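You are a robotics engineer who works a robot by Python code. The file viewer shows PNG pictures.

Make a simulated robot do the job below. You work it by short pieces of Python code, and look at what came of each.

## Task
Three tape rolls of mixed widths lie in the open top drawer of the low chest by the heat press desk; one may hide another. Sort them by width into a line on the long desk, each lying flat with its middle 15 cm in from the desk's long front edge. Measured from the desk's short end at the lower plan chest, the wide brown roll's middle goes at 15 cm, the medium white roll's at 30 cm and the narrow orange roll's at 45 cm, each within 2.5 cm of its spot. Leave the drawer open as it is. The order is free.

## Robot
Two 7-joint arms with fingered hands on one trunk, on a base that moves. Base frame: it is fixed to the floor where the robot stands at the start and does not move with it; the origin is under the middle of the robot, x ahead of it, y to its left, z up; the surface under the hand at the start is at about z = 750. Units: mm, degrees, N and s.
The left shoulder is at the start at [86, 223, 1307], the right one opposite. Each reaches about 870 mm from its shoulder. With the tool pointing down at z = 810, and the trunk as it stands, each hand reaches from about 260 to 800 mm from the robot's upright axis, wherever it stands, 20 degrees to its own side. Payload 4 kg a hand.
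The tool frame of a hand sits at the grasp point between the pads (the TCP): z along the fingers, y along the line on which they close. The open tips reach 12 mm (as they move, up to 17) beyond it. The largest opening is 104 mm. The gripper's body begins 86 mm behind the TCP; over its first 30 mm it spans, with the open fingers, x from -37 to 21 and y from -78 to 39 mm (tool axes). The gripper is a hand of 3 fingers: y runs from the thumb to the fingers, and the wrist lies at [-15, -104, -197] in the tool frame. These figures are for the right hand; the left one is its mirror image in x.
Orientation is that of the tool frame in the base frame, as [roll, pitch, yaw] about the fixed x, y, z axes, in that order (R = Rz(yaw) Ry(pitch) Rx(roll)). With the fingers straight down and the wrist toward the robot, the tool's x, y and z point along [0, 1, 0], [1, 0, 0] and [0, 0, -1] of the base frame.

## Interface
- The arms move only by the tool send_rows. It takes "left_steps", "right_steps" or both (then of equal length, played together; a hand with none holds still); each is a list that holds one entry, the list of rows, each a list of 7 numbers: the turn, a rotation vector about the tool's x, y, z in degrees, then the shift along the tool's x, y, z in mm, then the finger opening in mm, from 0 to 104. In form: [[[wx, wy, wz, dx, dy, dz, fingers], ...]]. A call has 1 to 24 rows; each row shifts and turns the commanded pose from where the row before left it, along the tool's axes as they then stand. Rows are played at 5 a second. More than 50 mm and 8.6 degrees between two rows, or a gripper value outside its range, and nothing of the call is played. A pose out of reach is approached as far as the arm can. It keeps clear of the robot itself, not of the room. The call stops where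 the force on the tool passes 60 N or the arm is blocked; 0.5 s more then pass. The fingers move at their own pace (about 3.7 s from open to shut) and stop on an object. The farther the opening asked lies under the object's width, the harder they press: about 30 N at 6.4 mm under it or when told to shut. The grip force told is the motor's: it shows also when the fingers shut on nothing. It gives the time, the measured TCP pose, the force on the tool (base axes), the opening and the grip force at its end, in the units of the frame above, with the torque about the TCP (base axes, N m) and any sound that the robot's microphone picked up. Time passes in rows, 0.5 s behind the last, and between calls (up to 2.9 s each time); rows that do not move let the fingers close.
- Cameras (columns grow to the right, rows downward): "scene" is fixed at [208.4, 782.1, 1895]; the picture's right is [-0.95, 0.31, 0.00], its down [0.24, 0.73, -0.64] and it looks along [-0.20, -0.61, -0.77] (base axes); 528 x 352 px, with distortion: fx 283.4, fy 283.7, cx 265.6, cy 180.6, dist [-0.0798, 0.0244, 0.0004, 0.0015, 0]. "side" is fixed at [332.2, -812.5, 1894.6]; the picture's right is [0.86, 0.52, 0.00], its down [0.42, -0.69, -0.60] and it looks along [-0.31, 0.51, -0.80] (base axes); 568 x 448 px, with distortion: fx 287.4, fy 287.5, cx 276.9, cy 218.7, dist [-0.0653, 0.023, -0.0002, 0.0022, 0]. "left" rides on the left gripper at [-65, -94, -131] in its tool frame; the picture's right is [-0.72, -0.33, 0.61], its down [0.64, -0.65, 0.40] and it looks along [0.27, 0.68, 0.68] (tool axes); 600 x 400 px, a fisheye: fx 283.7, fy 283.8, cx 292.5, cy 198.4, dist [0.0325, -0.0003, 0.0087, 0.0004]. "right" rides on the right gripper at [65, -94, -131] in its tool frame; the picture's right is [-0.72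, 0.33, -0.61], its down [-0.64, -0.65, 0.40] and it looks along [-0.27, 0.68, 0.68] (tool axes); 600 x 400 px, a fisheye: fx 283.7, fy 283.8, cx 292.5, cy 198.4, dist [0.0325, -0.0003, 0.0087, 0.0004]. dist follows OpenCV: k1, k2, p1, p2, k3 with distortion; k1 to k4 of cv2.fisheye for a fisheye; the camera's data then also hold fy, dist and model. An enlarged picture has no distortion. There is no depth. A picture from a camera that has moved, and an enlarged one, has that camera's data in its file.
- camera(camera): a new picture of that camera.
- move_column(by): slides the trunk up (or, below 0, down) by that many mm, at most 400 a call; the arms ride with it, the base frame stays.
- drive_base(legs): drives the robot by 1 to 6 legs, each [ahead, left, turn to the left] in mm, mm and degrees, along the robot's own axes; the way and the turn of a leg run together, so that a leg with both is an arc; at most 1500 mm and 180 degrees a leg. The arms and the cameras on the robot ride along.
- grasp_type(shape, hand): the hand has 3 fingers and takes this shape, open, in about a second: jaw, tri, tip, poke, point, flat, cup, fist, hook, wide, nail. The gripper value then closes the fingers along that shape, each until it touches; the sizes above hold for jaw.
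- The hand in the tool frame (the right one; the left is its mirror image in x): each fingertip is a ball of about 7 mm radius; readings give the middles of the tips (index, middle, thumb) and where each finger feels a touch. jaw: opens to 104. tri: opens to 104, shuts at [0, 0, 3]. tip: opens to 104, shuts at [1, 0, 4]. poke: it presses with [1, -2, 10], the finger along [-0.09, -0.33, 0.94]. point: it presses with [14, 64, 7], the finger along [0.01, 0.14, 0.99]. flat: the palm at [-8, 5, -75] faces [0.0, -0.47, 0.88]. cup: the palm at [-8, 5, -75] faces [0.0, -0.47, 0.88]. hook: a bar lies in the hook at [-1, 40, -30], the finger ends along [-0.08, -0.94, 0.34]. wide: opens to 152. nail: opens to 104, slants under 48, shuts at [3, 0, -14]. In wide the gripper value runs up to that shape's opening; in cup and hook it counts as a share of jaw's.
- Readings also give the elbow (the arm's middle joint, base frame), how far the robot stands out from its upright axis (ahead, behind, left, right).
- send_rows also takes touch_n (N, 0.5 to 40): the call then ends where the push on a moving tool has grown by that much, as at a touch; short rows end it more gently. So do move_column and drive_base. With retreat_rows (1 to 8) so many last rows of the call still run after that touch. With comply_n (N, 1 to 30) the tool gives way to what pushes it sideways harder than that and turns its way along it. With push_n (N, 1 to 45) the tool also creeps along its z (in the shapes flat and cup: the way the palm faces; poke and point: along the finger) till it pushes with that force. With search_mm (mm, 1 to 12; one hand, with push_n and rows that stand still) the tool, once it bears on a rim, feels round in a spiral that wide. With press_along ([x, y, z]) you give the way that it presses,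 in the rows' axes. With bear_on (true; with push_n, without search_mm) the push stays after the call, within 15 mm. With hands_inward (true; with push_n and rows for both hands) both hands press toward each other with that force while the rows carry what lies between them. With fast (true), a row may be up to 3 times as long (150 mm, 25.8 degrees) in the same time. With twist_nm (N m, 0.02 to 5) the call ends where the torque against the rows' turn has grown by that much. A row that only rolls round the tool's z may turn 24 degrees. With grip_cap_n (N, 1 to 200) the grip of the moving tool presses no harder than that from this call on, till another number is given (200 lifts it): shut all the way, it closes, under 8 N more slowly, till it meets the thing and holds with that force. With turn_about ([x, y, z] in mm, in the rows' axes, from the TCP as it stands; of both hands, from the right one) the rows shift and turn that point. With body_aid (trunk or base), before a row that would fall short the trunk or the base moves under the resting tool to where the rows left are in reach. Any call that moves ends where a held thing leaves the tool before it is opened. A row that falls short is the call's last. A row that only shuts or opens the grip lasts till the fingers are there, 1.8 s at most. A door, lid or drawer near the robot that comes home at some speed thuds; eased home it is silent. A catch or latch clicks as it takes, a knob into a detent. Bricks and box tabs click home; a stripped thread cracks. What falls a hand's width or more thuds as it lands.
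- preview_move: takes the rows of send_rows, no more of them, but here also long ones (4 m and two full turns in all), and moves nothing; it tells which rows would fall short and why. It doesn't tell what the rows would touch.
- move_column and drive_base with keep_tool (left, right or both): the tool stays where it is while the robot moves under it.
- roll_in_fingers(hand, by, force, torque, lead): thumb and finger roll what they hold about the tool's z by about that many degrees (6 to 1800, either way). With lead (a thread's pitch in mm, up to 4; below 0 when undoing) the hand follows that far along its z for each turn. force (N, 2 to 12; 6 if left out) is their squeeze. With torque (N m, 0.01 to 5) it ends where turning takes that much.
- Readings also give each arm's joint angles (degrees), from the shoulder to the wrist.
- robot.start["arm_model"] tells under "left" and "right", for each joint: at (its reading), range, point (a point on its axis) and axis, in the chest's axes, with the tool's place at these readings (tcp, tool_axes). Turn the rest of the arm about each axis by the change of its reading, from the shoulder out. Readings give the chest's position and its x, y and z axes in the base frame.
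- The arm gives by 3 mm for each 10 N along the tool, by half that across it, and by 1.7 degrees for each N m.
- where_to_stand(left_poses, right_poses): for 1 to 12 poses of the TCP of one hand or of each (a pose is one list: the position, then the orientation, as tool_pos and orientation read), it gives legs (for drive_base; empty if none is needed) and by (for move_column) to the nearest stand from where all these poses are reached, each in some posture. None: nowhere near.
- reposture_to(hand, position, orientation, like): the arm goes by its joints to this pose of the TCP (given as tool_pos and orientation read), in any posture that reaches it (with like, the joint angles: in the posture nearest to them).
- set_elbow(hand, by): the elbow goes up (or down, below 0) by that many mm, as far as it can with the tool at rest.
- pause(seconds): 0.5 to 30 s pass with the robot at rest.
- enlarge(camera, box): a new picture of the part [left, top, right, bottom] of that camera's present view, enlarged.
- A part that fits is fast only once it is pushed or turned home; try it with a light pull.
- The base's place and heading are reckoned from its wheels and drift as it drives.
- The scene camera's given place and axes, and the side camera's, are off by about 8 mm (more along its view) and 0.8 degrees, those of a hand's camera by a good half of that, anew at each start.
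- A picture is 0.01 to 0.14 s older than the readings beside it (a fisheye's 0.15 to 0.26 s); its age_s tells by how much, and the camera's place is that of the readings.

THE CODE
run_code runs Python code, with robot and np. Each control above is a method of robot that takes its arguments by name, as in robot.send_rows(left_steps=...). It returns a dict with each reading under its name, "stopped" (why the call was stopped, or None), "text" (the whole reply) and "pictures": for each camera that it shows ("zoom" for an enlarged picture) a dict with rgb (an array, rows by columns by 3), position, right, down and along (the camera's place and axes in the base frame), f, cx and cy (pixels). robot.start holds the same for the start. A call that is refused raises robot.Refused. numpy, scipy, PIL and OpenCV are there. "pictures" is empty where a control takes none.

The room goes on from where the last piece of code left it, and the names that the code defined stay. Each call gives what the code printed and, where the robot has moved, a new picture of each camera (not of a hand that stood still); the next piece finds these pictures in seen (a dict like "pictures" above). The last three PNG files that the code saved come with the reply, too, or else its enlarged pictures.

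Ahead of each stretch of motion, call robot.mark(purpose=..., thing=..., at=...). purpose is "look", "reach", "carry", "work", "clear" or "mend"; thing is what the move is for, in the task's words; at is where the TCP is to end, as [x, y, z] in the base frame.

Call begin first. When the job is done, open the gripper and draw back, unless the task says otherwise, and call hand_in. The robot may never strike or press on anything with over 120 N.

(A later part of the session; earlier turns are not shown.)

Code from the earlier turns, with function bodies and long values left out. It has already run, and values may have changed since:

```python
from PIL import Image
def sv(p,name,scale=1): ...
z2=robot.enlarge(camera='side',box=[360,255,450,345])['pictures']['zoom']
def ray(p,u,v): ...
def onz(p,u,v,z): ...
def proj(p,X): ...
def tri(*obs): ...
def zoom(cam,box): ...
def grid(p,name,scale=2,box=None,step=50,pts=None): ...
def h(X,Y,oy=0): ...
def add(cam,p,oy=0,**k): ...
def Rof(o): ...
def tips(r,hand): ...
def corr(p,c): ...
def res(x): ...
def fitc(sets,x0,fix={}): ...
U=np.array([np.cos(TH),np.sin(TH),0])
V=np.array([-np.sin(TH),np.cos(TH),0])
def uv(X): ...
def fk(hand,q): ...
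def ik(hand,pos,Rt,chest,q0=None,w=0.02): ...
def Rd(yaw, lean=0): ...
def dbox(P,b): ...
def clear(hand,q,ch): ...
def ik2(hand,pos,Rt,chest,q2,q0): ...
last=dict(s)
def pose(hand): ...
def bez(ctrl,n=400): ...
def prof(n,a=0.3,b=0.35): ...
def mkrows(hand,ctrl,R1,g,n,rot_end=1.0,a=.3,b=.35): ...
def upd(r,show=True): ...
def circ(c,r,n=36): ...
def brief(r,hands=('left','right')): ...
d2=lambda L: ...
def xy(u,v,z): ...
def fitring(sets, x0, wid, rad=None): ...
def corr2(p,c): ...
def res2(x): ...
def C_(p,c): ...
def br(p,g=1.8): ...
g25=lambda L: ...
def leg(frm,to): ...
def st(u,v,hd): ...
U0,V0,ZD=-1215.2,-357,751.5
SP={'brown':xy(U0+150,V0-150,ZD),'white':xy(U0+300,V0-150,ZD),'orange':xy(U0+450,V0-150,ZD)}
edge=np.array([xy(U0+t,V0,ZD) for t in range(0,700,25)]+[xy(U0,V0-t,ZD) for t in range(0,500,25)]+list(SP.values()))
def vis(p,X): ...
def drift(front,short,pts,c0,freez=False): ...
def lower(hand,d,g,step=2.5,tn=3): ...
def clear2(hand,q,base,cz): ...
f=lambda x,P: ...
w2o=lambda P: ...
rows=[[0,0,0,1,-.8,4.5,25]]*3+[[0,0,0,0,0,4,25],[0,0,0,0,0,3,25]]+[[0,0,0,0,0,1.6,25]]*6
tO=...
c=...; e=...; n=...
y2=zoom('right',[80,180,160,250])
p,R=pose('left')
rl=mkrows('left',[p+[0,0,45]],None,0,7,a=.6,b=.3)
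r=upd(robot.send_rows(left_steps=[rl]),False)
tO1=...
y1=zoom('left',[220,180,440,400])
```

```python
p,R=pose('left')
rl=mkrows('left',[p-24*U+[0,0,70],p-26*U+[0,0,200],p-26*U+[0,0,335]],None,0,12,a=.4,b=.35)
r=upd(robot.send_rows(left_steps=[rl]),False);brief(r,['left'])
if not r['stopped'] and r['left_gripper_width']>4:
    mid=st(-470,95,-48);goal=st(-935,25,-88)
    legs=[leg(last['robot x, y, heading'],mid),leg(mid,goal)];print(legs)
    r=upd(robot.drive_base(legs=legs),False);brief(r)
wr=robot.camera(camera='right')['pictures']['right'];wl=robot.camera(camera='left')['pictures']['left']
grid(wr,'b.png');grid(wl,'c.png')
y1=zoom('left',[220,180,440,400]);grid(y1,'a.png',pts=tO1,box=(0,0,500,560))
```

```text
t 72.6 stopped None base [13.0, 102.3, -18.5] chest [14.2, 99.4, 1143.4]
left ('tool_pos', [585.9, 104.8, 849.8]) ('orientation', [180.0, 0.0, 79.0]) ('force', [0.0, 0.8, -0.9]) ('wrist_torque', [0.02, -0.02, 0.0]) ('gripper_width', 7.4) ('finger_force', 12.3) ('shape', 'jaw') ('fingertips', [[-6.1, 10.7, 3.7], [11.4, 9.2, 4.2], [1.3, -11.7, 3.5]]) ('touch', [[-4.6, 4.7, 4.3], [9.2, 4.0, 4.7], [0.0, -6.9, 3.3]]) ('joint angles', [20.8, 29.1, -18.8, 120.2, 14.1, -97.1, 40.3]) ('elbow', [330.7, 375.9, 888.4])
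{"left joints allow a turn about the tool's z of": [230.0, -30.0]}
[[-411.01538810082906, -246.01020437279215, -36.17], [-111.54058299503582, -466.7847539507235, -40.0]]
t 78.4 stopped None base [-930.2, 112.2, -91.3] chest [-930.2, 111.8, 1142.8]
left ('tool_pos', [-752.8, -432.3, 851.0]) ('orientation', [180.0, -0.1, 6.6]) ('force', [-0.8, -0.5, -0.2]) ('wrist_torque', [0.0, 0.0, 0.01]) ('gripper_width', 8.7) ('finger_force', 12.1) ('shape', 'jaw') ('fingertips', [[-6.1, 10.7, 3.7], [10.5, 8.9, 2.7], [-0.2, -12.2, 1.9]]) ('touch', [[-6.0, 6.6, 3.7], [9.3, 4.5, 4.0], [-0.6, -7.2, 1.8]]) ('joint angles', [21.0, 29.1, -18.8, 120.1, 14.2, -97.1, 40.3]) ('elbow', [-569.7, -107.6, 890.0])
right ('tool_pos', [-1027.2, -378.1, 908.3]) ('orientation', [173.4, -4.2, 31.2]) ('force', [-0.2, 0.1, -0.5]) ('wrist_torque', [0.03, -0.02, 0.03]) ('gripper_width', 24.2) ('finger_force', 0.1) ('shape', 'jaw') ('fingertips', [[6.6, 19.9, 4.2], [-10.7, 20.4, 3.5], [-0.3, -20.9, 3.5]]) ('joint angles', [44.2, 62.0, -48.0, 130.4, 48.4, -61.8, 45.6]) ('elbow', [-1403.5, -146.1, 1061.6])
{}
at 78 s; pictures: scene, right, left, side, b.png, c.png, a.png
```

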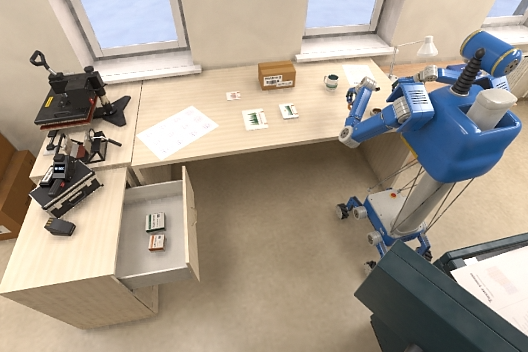

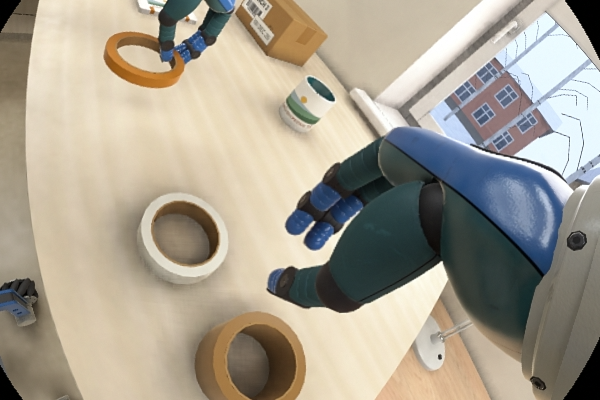

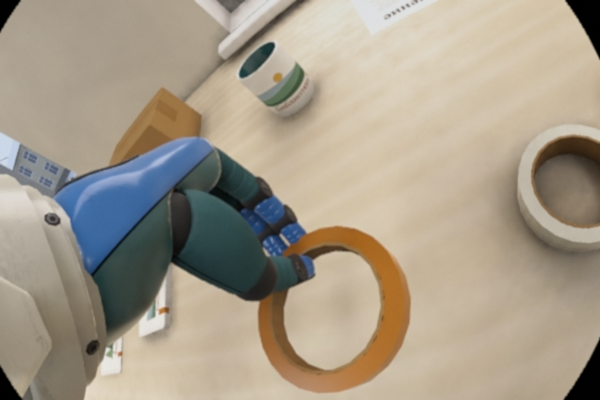

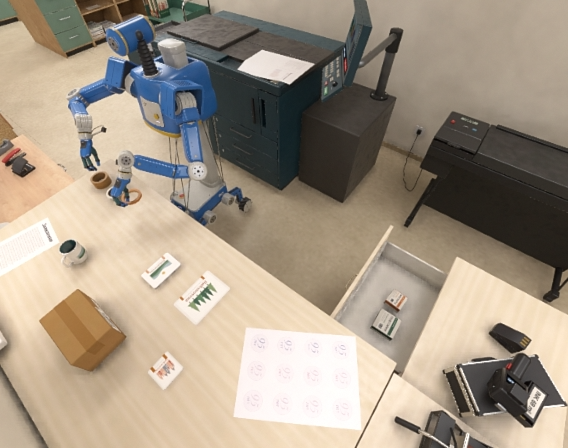

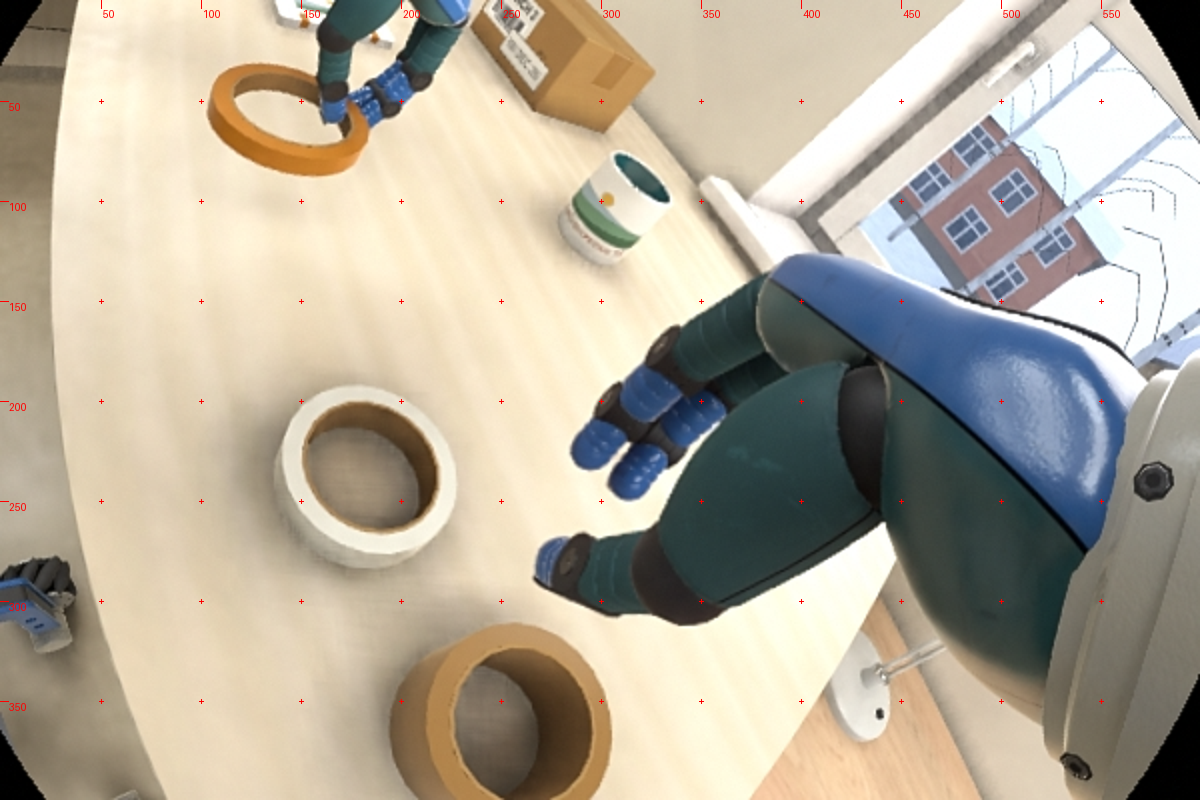

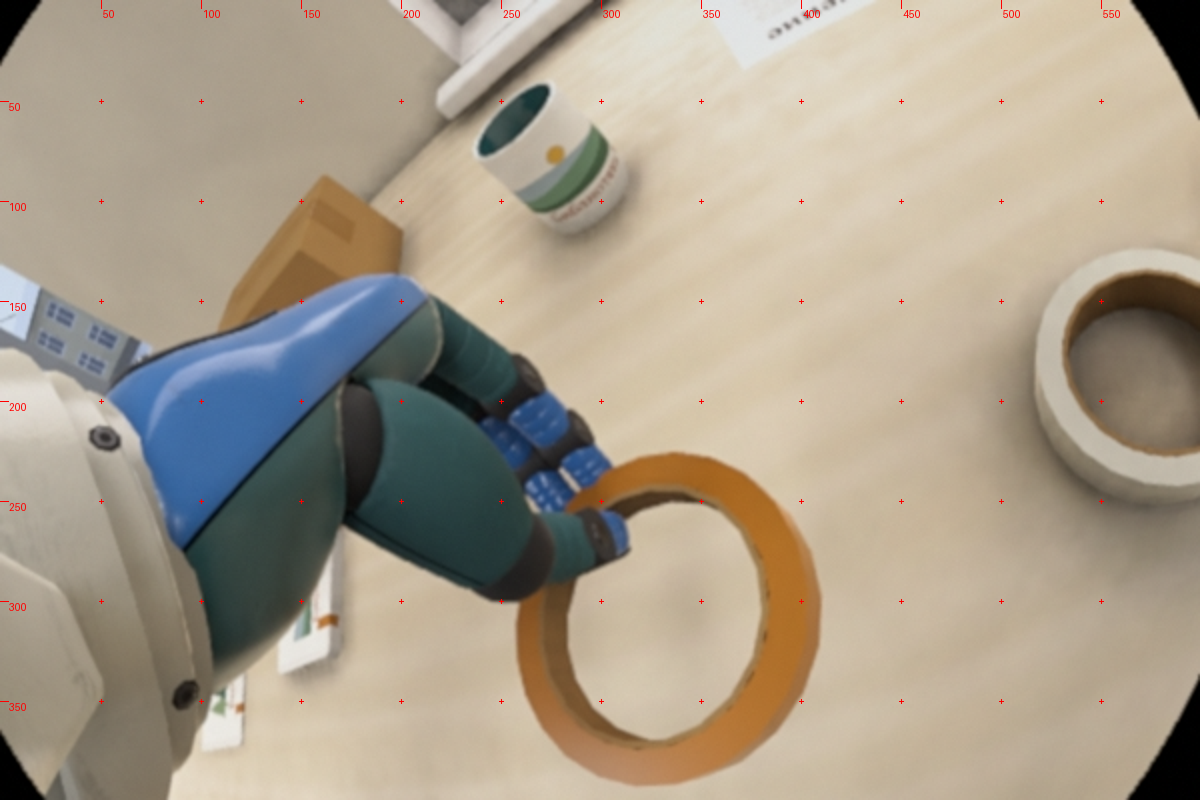

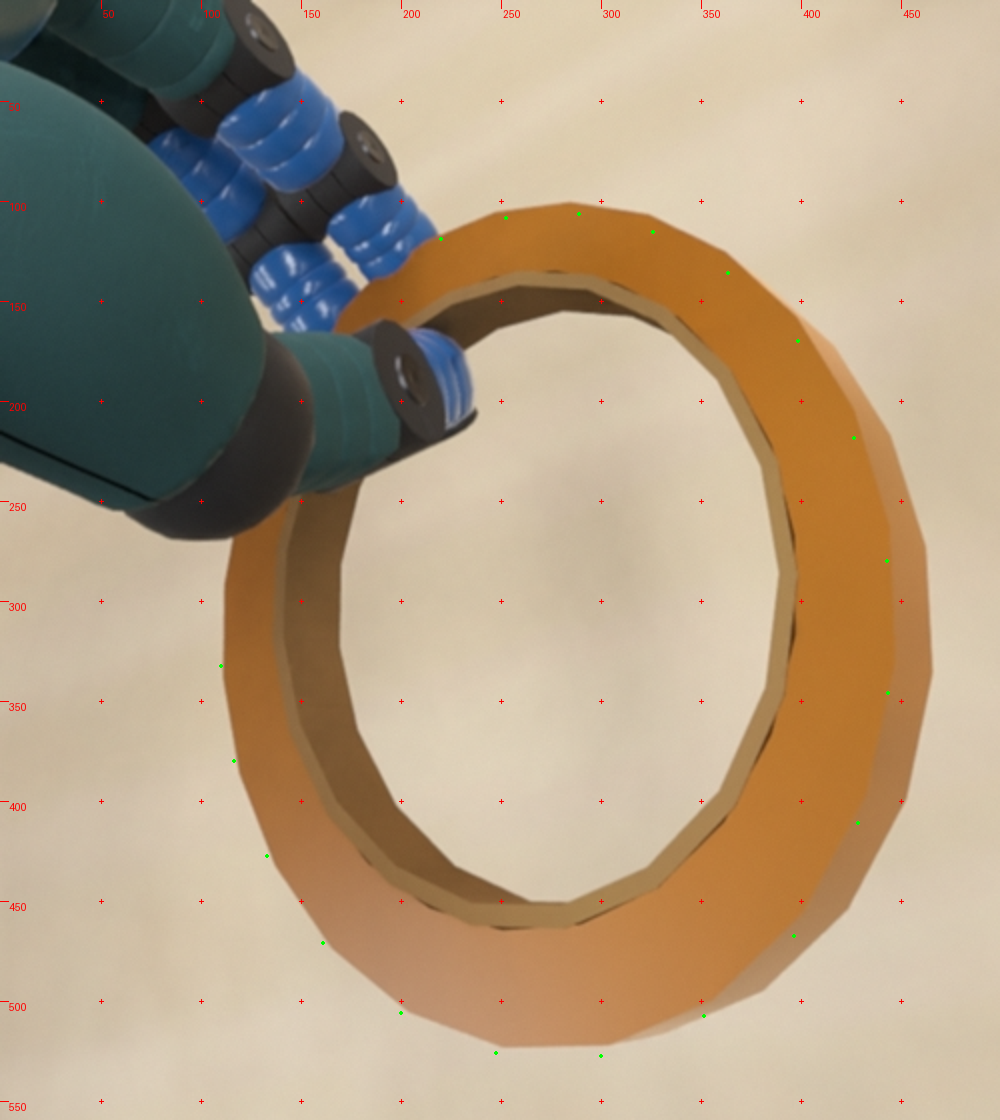

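```python
WR,WL=C_(wr,'right'),C_(wl,'left')
fr=[(WR,h(*a)) for a in[(72,20),(57,130),(51,260),(57,400),(75,540),(105,655),(135,735),(167,798)]]
sh=[(WR,h(*a)) for a in[(752,798),(800,730),(825,692),(862,628),(893,568)]]
toodo=drift(fr,sh,[(WL,h(748,68),'qB',.5)],SP['white'])
SPo={k:toodo(v) for k,v in SP.items()};print({k:uv(v) for k,v in SPo.items()})
wf=fitc([(WR,0,[(283,460),(297,415),(340,388),(400,397),(445,440),(456,485),(435,533),(385,553),(325,537),(293,500)])],list(SPo['white'])+[47.5],{2:777});print(uv(wf[0][:3]),wf)
wf2=fitc([(WL,0,[(1036,360),(1050,300),(1095,258),(1150,249),(1050,415),(1100,465),(1170,485)])],list(SPo['white'])+[47.5],{2:777});print(uv(wf2[0][:3]),wf2)
p,R=pose('left')
tO2=[h(*a) for a in[(430,240),(495,213),(570,202),(650,215),(726,251),(800,318),(857,412),(890,530),(893,665),(865,797),(802,913),(713,998),(610,1044),(502,1047),(407,1010),(330,945),(274,865),(238,770),(222,675)]]
bO2=[h(*a) for a in[(835,346),(890,435),(926,547),(932,675),(906,798),(849,908),(764,989)]]
c,n,rad,e=fitring([(C_(y1,'left'),'top',tO2),(C_(y1,'left'),'bot',bO2)],p-42*R[:,1],12,47.5);print(R.T@(c-p),R.T@n,e,'top above TCP',(c-p)@n)
to_=SPo['orange']-(c-12*n-p)+2*V;to_[2]=764;print(uv(to_),uv(p))
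if np.linalg.norm(wf2[0][:2]-SPo['white'][:2])<12:
    robot.mark(purpose='carry',thing='narrow orange roll',at=[float(v) for v in to_])
    rl=mkrows('left',[to_+[0,0,55],to_+[0,0,10]],None,0,8,b=.55)
    r=upd(robot.send_rows(left_steps=[rl]),False);brief(r,['left'])
    w1=zoom('side',[85,160,165,230]);grid(w1,'b.png',pts=proj(C_(w1,'side'),circ(SP['orange']+[0,0,24],47.6)))
```

```text
[-21.62  -0.31  -2.67   0.  ] [ 1.38 -0.29 -1.34 -0.94  1.1   1.31  0.62 -1.41  1.44  0.5  -0.46 -0.35  0.31 -2.96 -0.53  0.02]
{'brown': array([-1043.76,  -510.18,   751.5 ]), 'white': array([-893.92, -503.18,  751.5 ]), 'orange': array([-744.08, -496.18,  751.5 ])}
[-895.86 -500.58  777.  ] (array([-947.94, -393.14,  777.  ,   47.24]), 0.55)
[-896.77 -501.39  777.  ] (array([-948.94, -393.84,  777.  ,   48.  ]), 0.36)
[ -3.84 -42.39  -5.15] [-0.    0.03 -1.  ] 0.06784475676202668 top above TCP 3.7819646616978355
[-730.58 -534.96  764.  ] [-697.49 -516.81  851.  ]
t 80.4 stopped None base [-929.9, 112.2, -91.3] chest [-930.8, 110.4, 1143.3]
left ('tool_pos', [-786.3, -446.3, 772.7]) ('orientation', [180.0, 0.0, 6.6]) ('force', [-0.7, 0.4, 0.1]) ('wrist_torque', [0.03, -0.01, 0.01]) ('gripper_width', 8.5) ('finger_force', 12.2) ('shape', 'jaw') ('fingertips', [[-7.1, 10.2, 4.0], [11.1, 9.0, 4.8], [-0.2, -12.2, 1.9]]) ('touch', [[-5.9, 5.3, 3.8], [8.8, 4.0, 4.2], [-1.1, -6.8, 1.9]]) ('joint angles', [18.8, 24.4, -26.2, 109.8, 6.3, -86.0, 43.2]) ('elbow', [-595.3, -94.7, 873.4])
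{"left joints allow a turn about the tool's z of": [220.0, -70.0]}
at 80 s; pictures: scene, left, side, b.png
```

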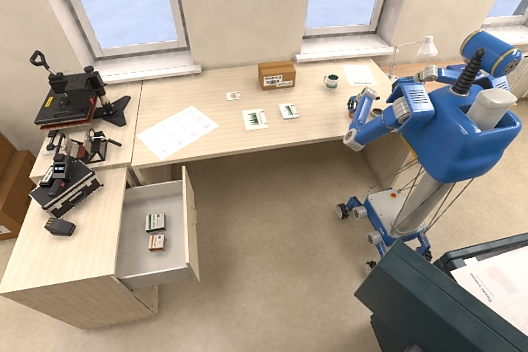

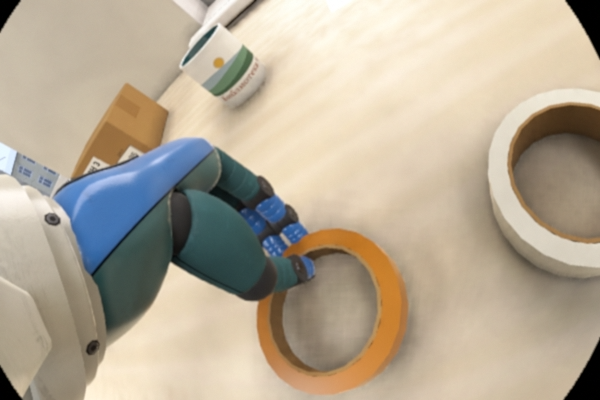

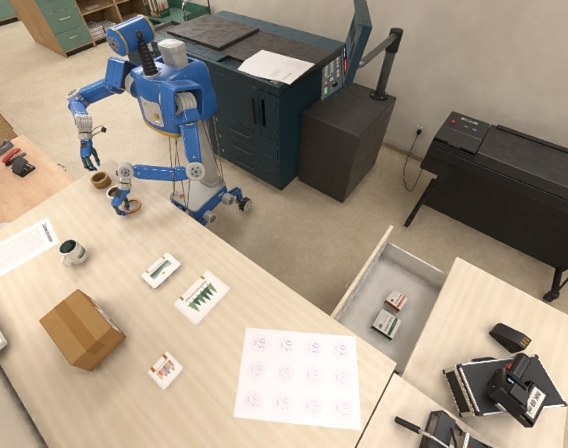

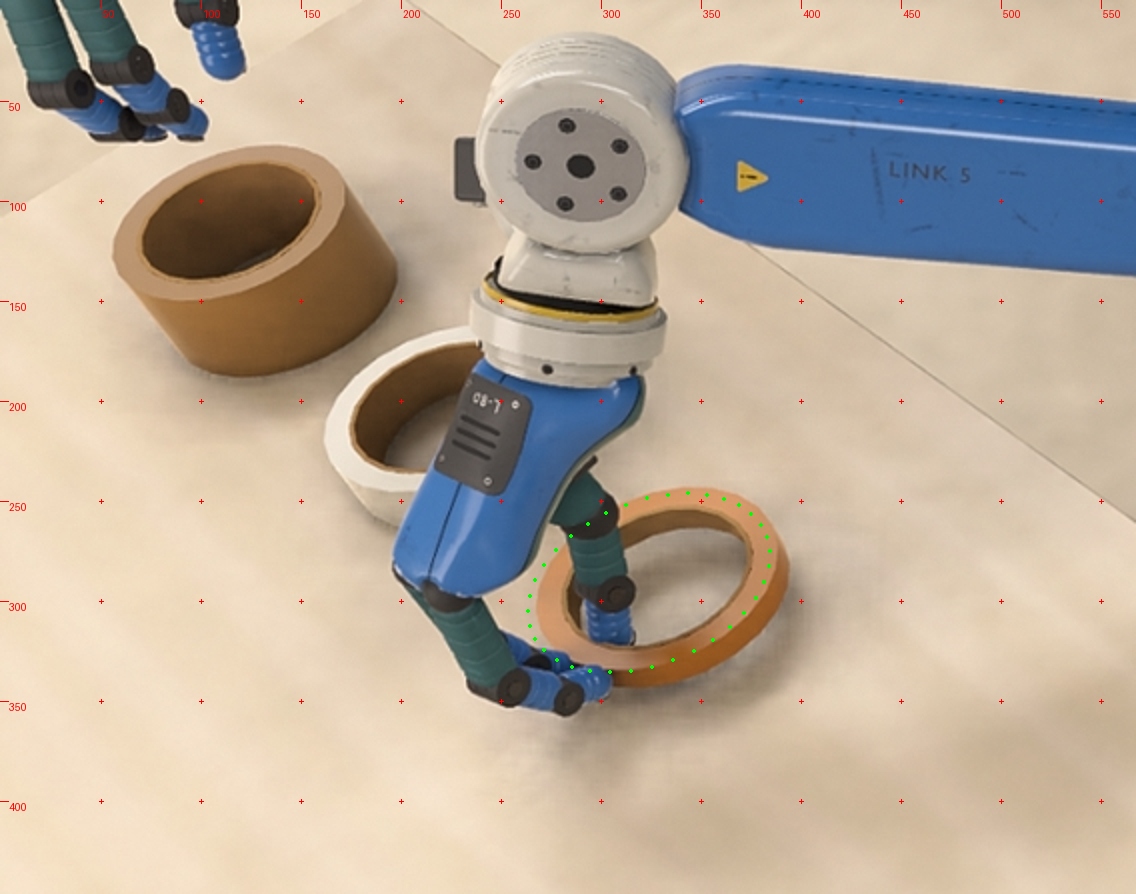

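```python
r=lower('left',15,0);brief(r,['left'])
if r['stopped'] or r['left_force'][2]>1.5:
    p,R=pose('left');pe=p+[0,0,125]+30*V+15*U
    robot.mark(purpose='clear',thing='narrow orange roll',at=[float(v) for v in pe])
    r=upd(robot.send_rows(left_steps=[[[0,0,0,0,0,0,28]]]),False);brief(r,['left'])
    if r['left_gripper_width']>22:
        rl=mkrows('left',[p+[0,0,75],pe],None,[28,28,28,28,60,60,60,60,60],9,a=.5)
        r=upd(robot.send_rows(left_steps=[rl]),False);brief(r)
mm=np.vstack([circ(SP['brown']+[0,0,48],47.6),circ(SP['white']+[0,0,25],47.6),circ(SP['orange']+[0,0,12],47.6),edge])
w1=zoom('side',[75,150,170,225]);grid(w1,'a.png',pts=proj(C_(w1,'side'),mm))
w2=zoom('side',[360,255,450,345]);w3=zoom('scene',[100,200,200,290])
def pair(a,b,name):
    Image.fromarray(np.hstack([np.asarray(a['rgb']),np.asarray(b['rgb'])]).astype(np.uint8)).save(name)
pair(z2,w2,'b.png')
wr=robot.camera(camera='right')['pictures']['right'];grid(wr,'c.png')
```

```text
t 82.4 stopped stopped in row 6 (left hand): the force on the tool changed by as much as was asked; the commanded pose now lies on the row's line, as far along as the tool got base [-929.9, 112.2, -91.3] chest [-930.7, 110.8, 1143.3]
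left ('tool_pos', [-787.5, -446.9, 762.4]) ('orientation', [180.0, 0.0, 6.6]) ('force', [0.2, -0.3, 1.1]) ('wrist_torque', [-0.06, -0.02, 0.01]) ('gripper_width', 8.6) ('finger_force', 12.3) ('shape', 'jaw') ('fingertips', [[-7.1, 10.2, 4.0], [10.9, 9.0, 2.6], [-0.2, -12.2, 1.9]]) ('touch', [[-7.0, 4.7, 3.9], [8.6, 3.1, 3.2], [-1.0, -8.3, 3.3]]) ('joint angles', [18.2, 24.1, -26.7, 108.4, 5.5, -84.2, 43.4]) ('elbow', [-595.0, -91.7, 870.2])
{"left joints allow a turn about the tool's z of": [220.0, -70.0], 'stopped in row 6 (left hand)': "the force on the tool changed by as much as was asked; the commanded pose now lies on the row's line, as far along as the tool got"}
t 84.5 stopped None base [-929.9, 112.2, -91.3] chest [-930.9, 110.6, 1143.4]
left ('tool_pos', [-787.9, -446.9, 762.8]) ('orientation', [180.0, 0.0, 6.6]) ('force', [0.4, -1.1, 2.4]) ('mean force', [0.1, -0.07, 1.13]) ('wrist_torque', [0.01, 0.01, -0.02]) ('gripper_width', 27.7) ('finger_force', 0.1) ('shape', 'jaw') ('fingertips', [[-5.7, 20.6, 4.6], [10.8, 20.8, 4.1], [-0.5, -22.1, 3.6]]) ('touch', [[-10.4, 22.3, 12.7], None, [-3.0, -25.3, 12.7]]) ('joint angles', [18.2, 24.0, -26.7, 108.5, 5.5, -84.3, 43.4]) ('elbow', [-595.0, -91.7, 870.2])
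{"left joints allow a turn about the tool's z of": [220.0, -70.0]}
t 86.6 stopped None base [-929.9, 112.2, -91.3] chest [-930.7, 110.6, 1143.3]
left ('tool_pos', [-771.1, -417.4, 886.8]) ('orientation', [180.0, 0.0, 6.6]) ('force', [-0.2, 0.4, -1.1]) ('wrist_torque', [-0.03, 0.05, 0.02]) ('gripper_width', 58.9) ('finger_force', 0.0) ('shape', 'jaw') ('fingertips', [[-6.4, 37.0, 3.7], [10.9, 36.7, 4.0], [-0.1, -37.7, 2.6]]) ('joint angles', [24.1, 26.4, -18.2, 124.4, 13.5, -105.3, 40.5]) ('elbow', [-585.2, -125.8, 892.9])
right ('tool_pos', [-1026.1, -378.1, 907.9]) ('orientation', [173.4, -4.2, 31.2]) ('force', [0.3, 0.1, -0.5]) ('wrist_torque', [0.0, -0.01, -0.04]) ('gripper_width', 24.2) ('finger_force', 0.1) ('shape', 'jaw') ('fingertips', [[6.6, 19.9, 4.2], [-10.7, 20.4, 3.5], [-0.3, -20.9, 3.5]]) ('joint angles', [44.3, 61.9, -48.0, 130.4, 48.4, -61.8, 45.6]) ('elbow', [-1404.7, -149.5, 1057.7])
{"left joints allow a turn about the tool's z of": [240.0, -20.0]}
at 87 s; pictures: scene, left, side, a.png, b.png, c.png
```

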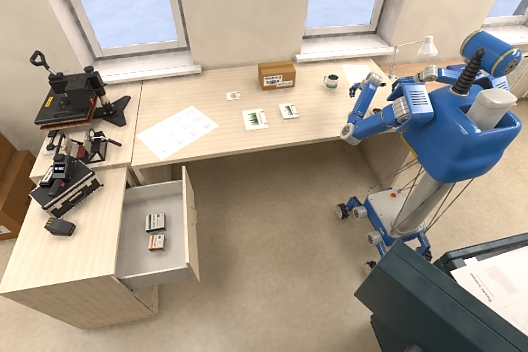

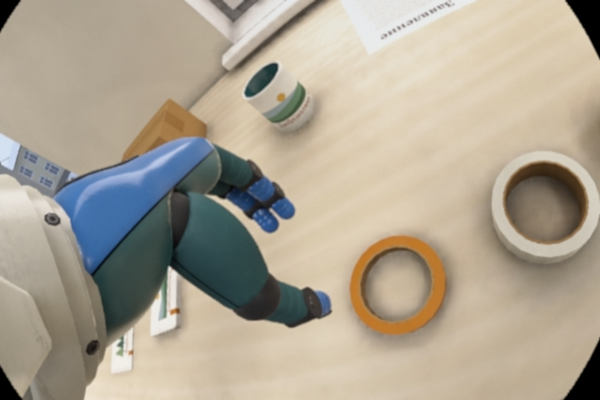

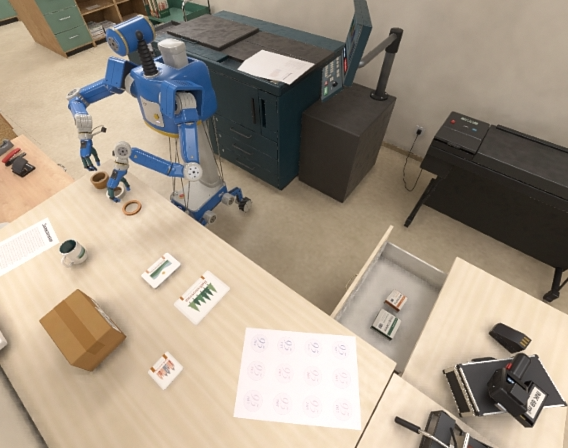

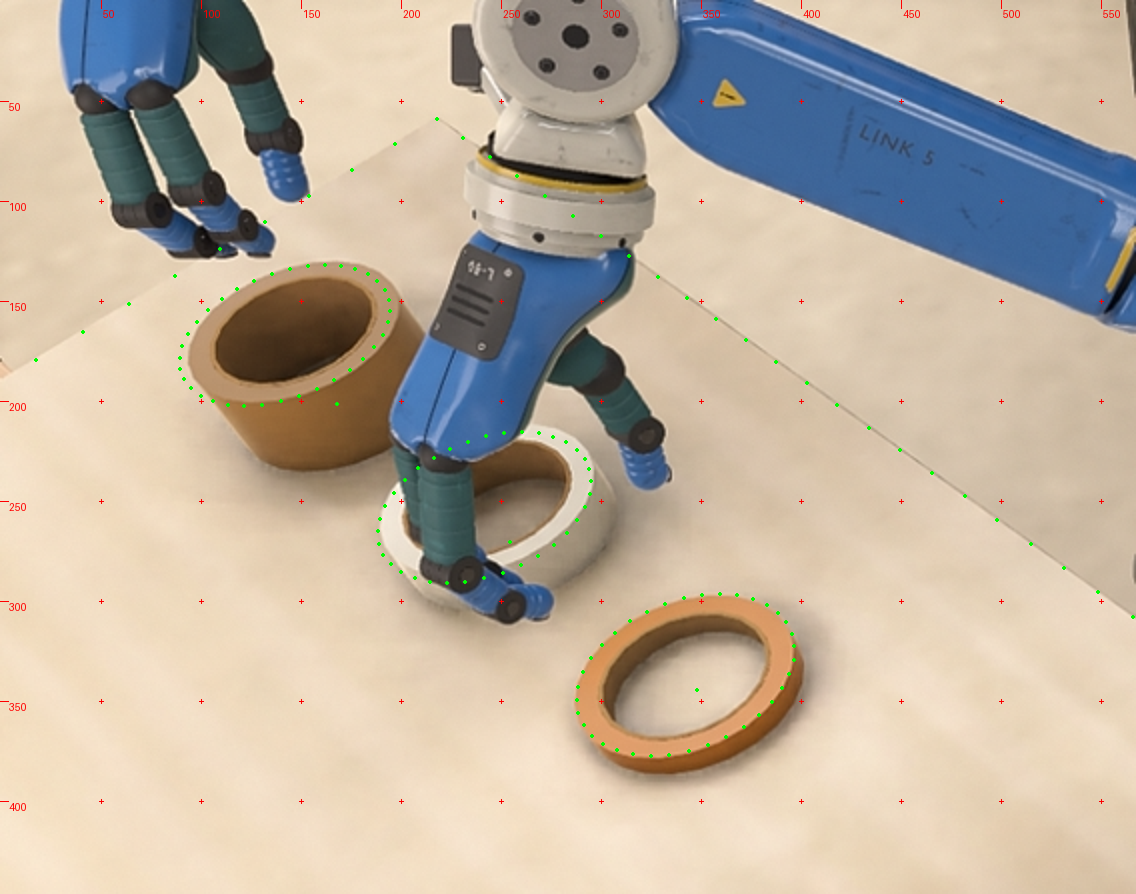

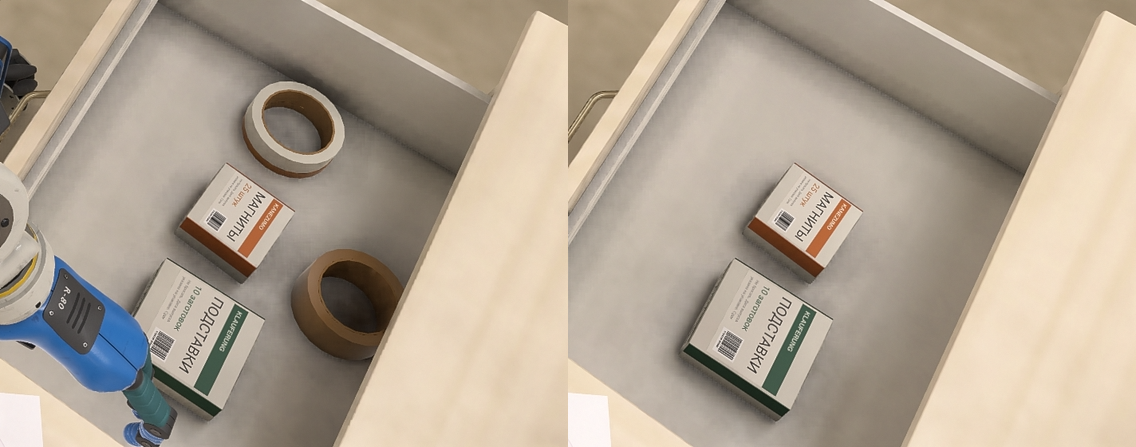

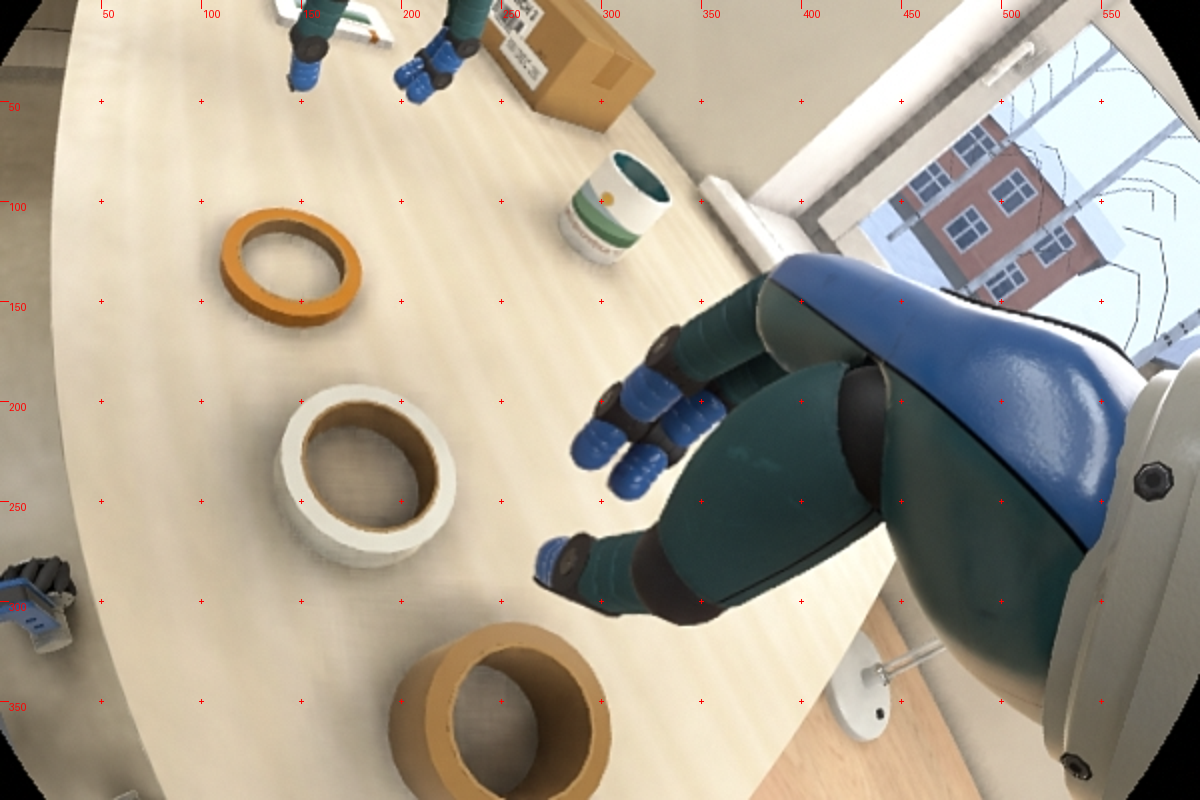

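```python
pL=pose('left')[0]+70*V+60*U+[0,0,40];pR=pose('right')[0]+60*V-50*U+[0,0,55]
robot.mark(purpose='clear',thing='tape rolls',at=[float(v) for v in pL])
rl=mkrows('left',[pL],None,90,8);rr_=mkrows('right',[pR],None,80,8)
pv=robot.preview_move(left_steps=[rl],right_steps=[rr_])['text'];print(pv)
if pv.startswith('every'):
    r=upd(robot.send_rows(left_steps=[rl],right_steps=[rr_]),False);brief(r)
w1=zoom('side',[75,150,170,225]);grid(w1,'a.png',pts=proj(C_(w1,'side'),mm))
W1=C_(w1,'side')
for nm,z,pts in[('brown',48,[(188,355),(215,305),(270,272),(335,261),(385,277),(398,305),(375,355),(315,390),(250,401),(203,386)]),('orange',12,[(576,700),(600,648),(655,608),(720,594),(775,612),(795,650),(775,700),(720,740),(650,757),(597,740)])]:
    ff=fitc([(W1,0,pts)],list(SP[nm])+[47.5],{2:ZD+z});q=uv(ff[0][:3]);print(nm,q[0]-U0,V0-q[1],ff)
```

```text
every row is in reach
left fingertips at the last pose, as now bent (base frame): [[-703.0, -393.0, 922.0], [-686.0, -391.0, 922.0], [-705.0, -318.0, 923.0]]
right fingertips at the last pose, as now bent (base frame): [[-1053.0, -327.0, 962.0], [-1067.0, -336.0, 961.0], [-1079.0, -295.0, 958.0]]
t 88.6 stopped None base [-929.9, 112.2, -91.3] chest [-929.3, 110.9, 1141.7]
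left ('tool_pos', [-701.3, -353.7, 926.0]) ('orientation', [180.0, -0.1, 6.6]) ('force', [0.2, 0.7, 0.0]) ('wrist_torque', [0.01, -0.04, -0.01]) ('gripper_width', 89.9) ('finger_force', 0.0) ('shape', 'jaw') ('fingertips', [[-5.5, 51.6, 3.9], [10.7, 51.3, 4.5], [0.2, -53.0, 2.9]]) ('joint angles', [17.0, 36.8, -6.4, 138.6, 26.7, -110.9, 40.6]) ('elbow', [-523.3, -84.1, 907.8])
right ('tool_pos', [-1067.8, -314.5, 963.4]) ('orientation', [173.3, -4.1, 31.3]) ('force', [-0.1, 0.2, 0.4]) ('wrist_torque', [0.01, 0.01, 0.03]) ('gripper_width', 79.9) ('finger_force', 0.1) ('shape', 'jaw') ('fingertips', [[6.5, 47.0, 4.2], [-10.6, 47.5, 3.9], [0.4, -47.5, 2.5]]) ('joint angles', [34.0, 73.1, -29.1, 143.9, 60.2, -65.8, 44.3]) ('elbow', [-1444.9, -87.3, 1084.6])
{"left joints allow a turn about the tool's z of": [240.0, -10.0], "right joints allow a turn about the tool's z of": [0.0, -220.0]}
brown 151.0649686219317 145.8112949978754 (array([-1115.33,  -375.81,   799.5 ,    47.99]), 0.65)
orange 450.73230395398855 150.2561237355419 (array([-818.21, -415.03,  763.5 ,   47.67]), 0.29)
at 89 s; pictures: scene, right, left, side, a.png
```

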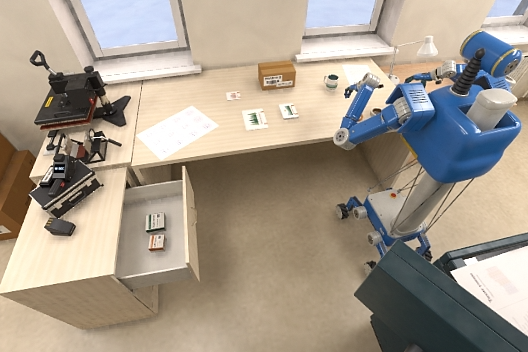

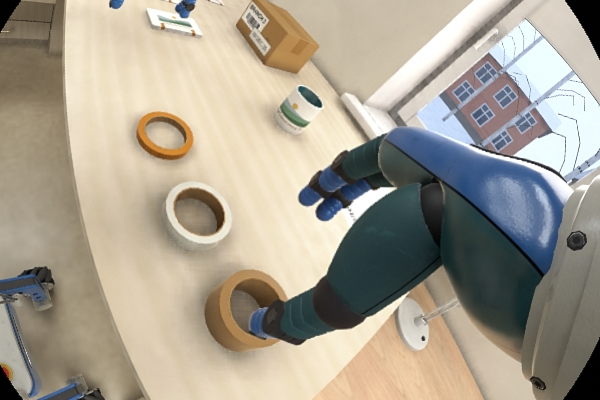

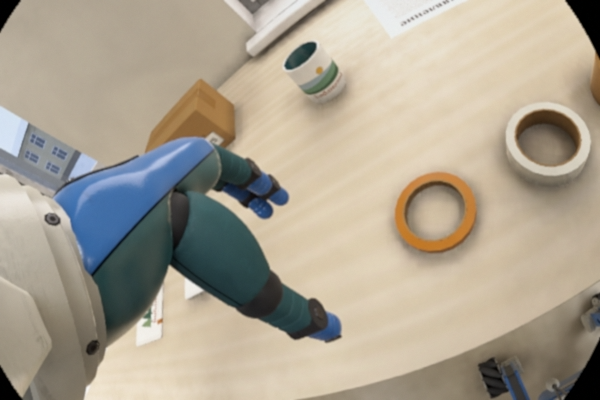

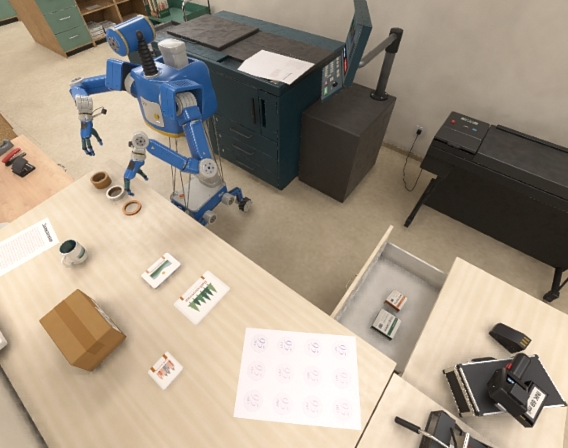

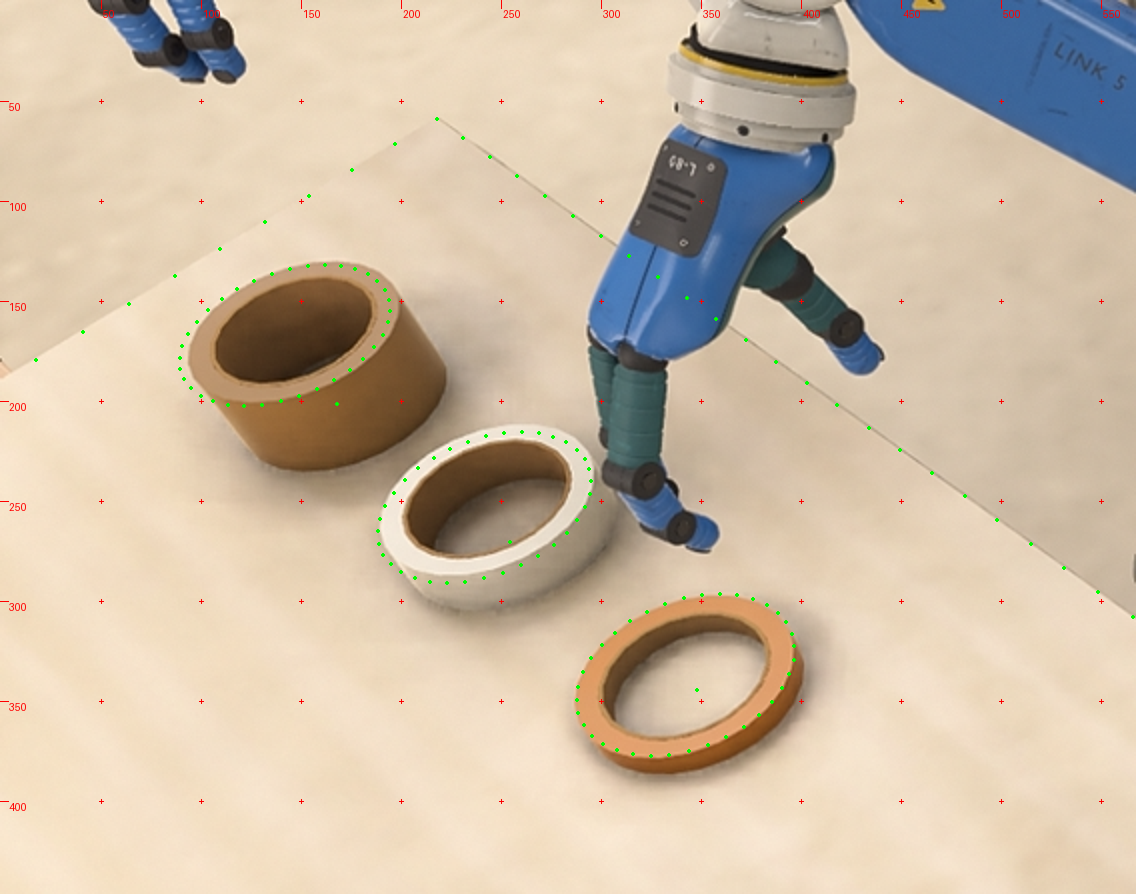

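Request:
hand_in()

```text
Handed in.
```

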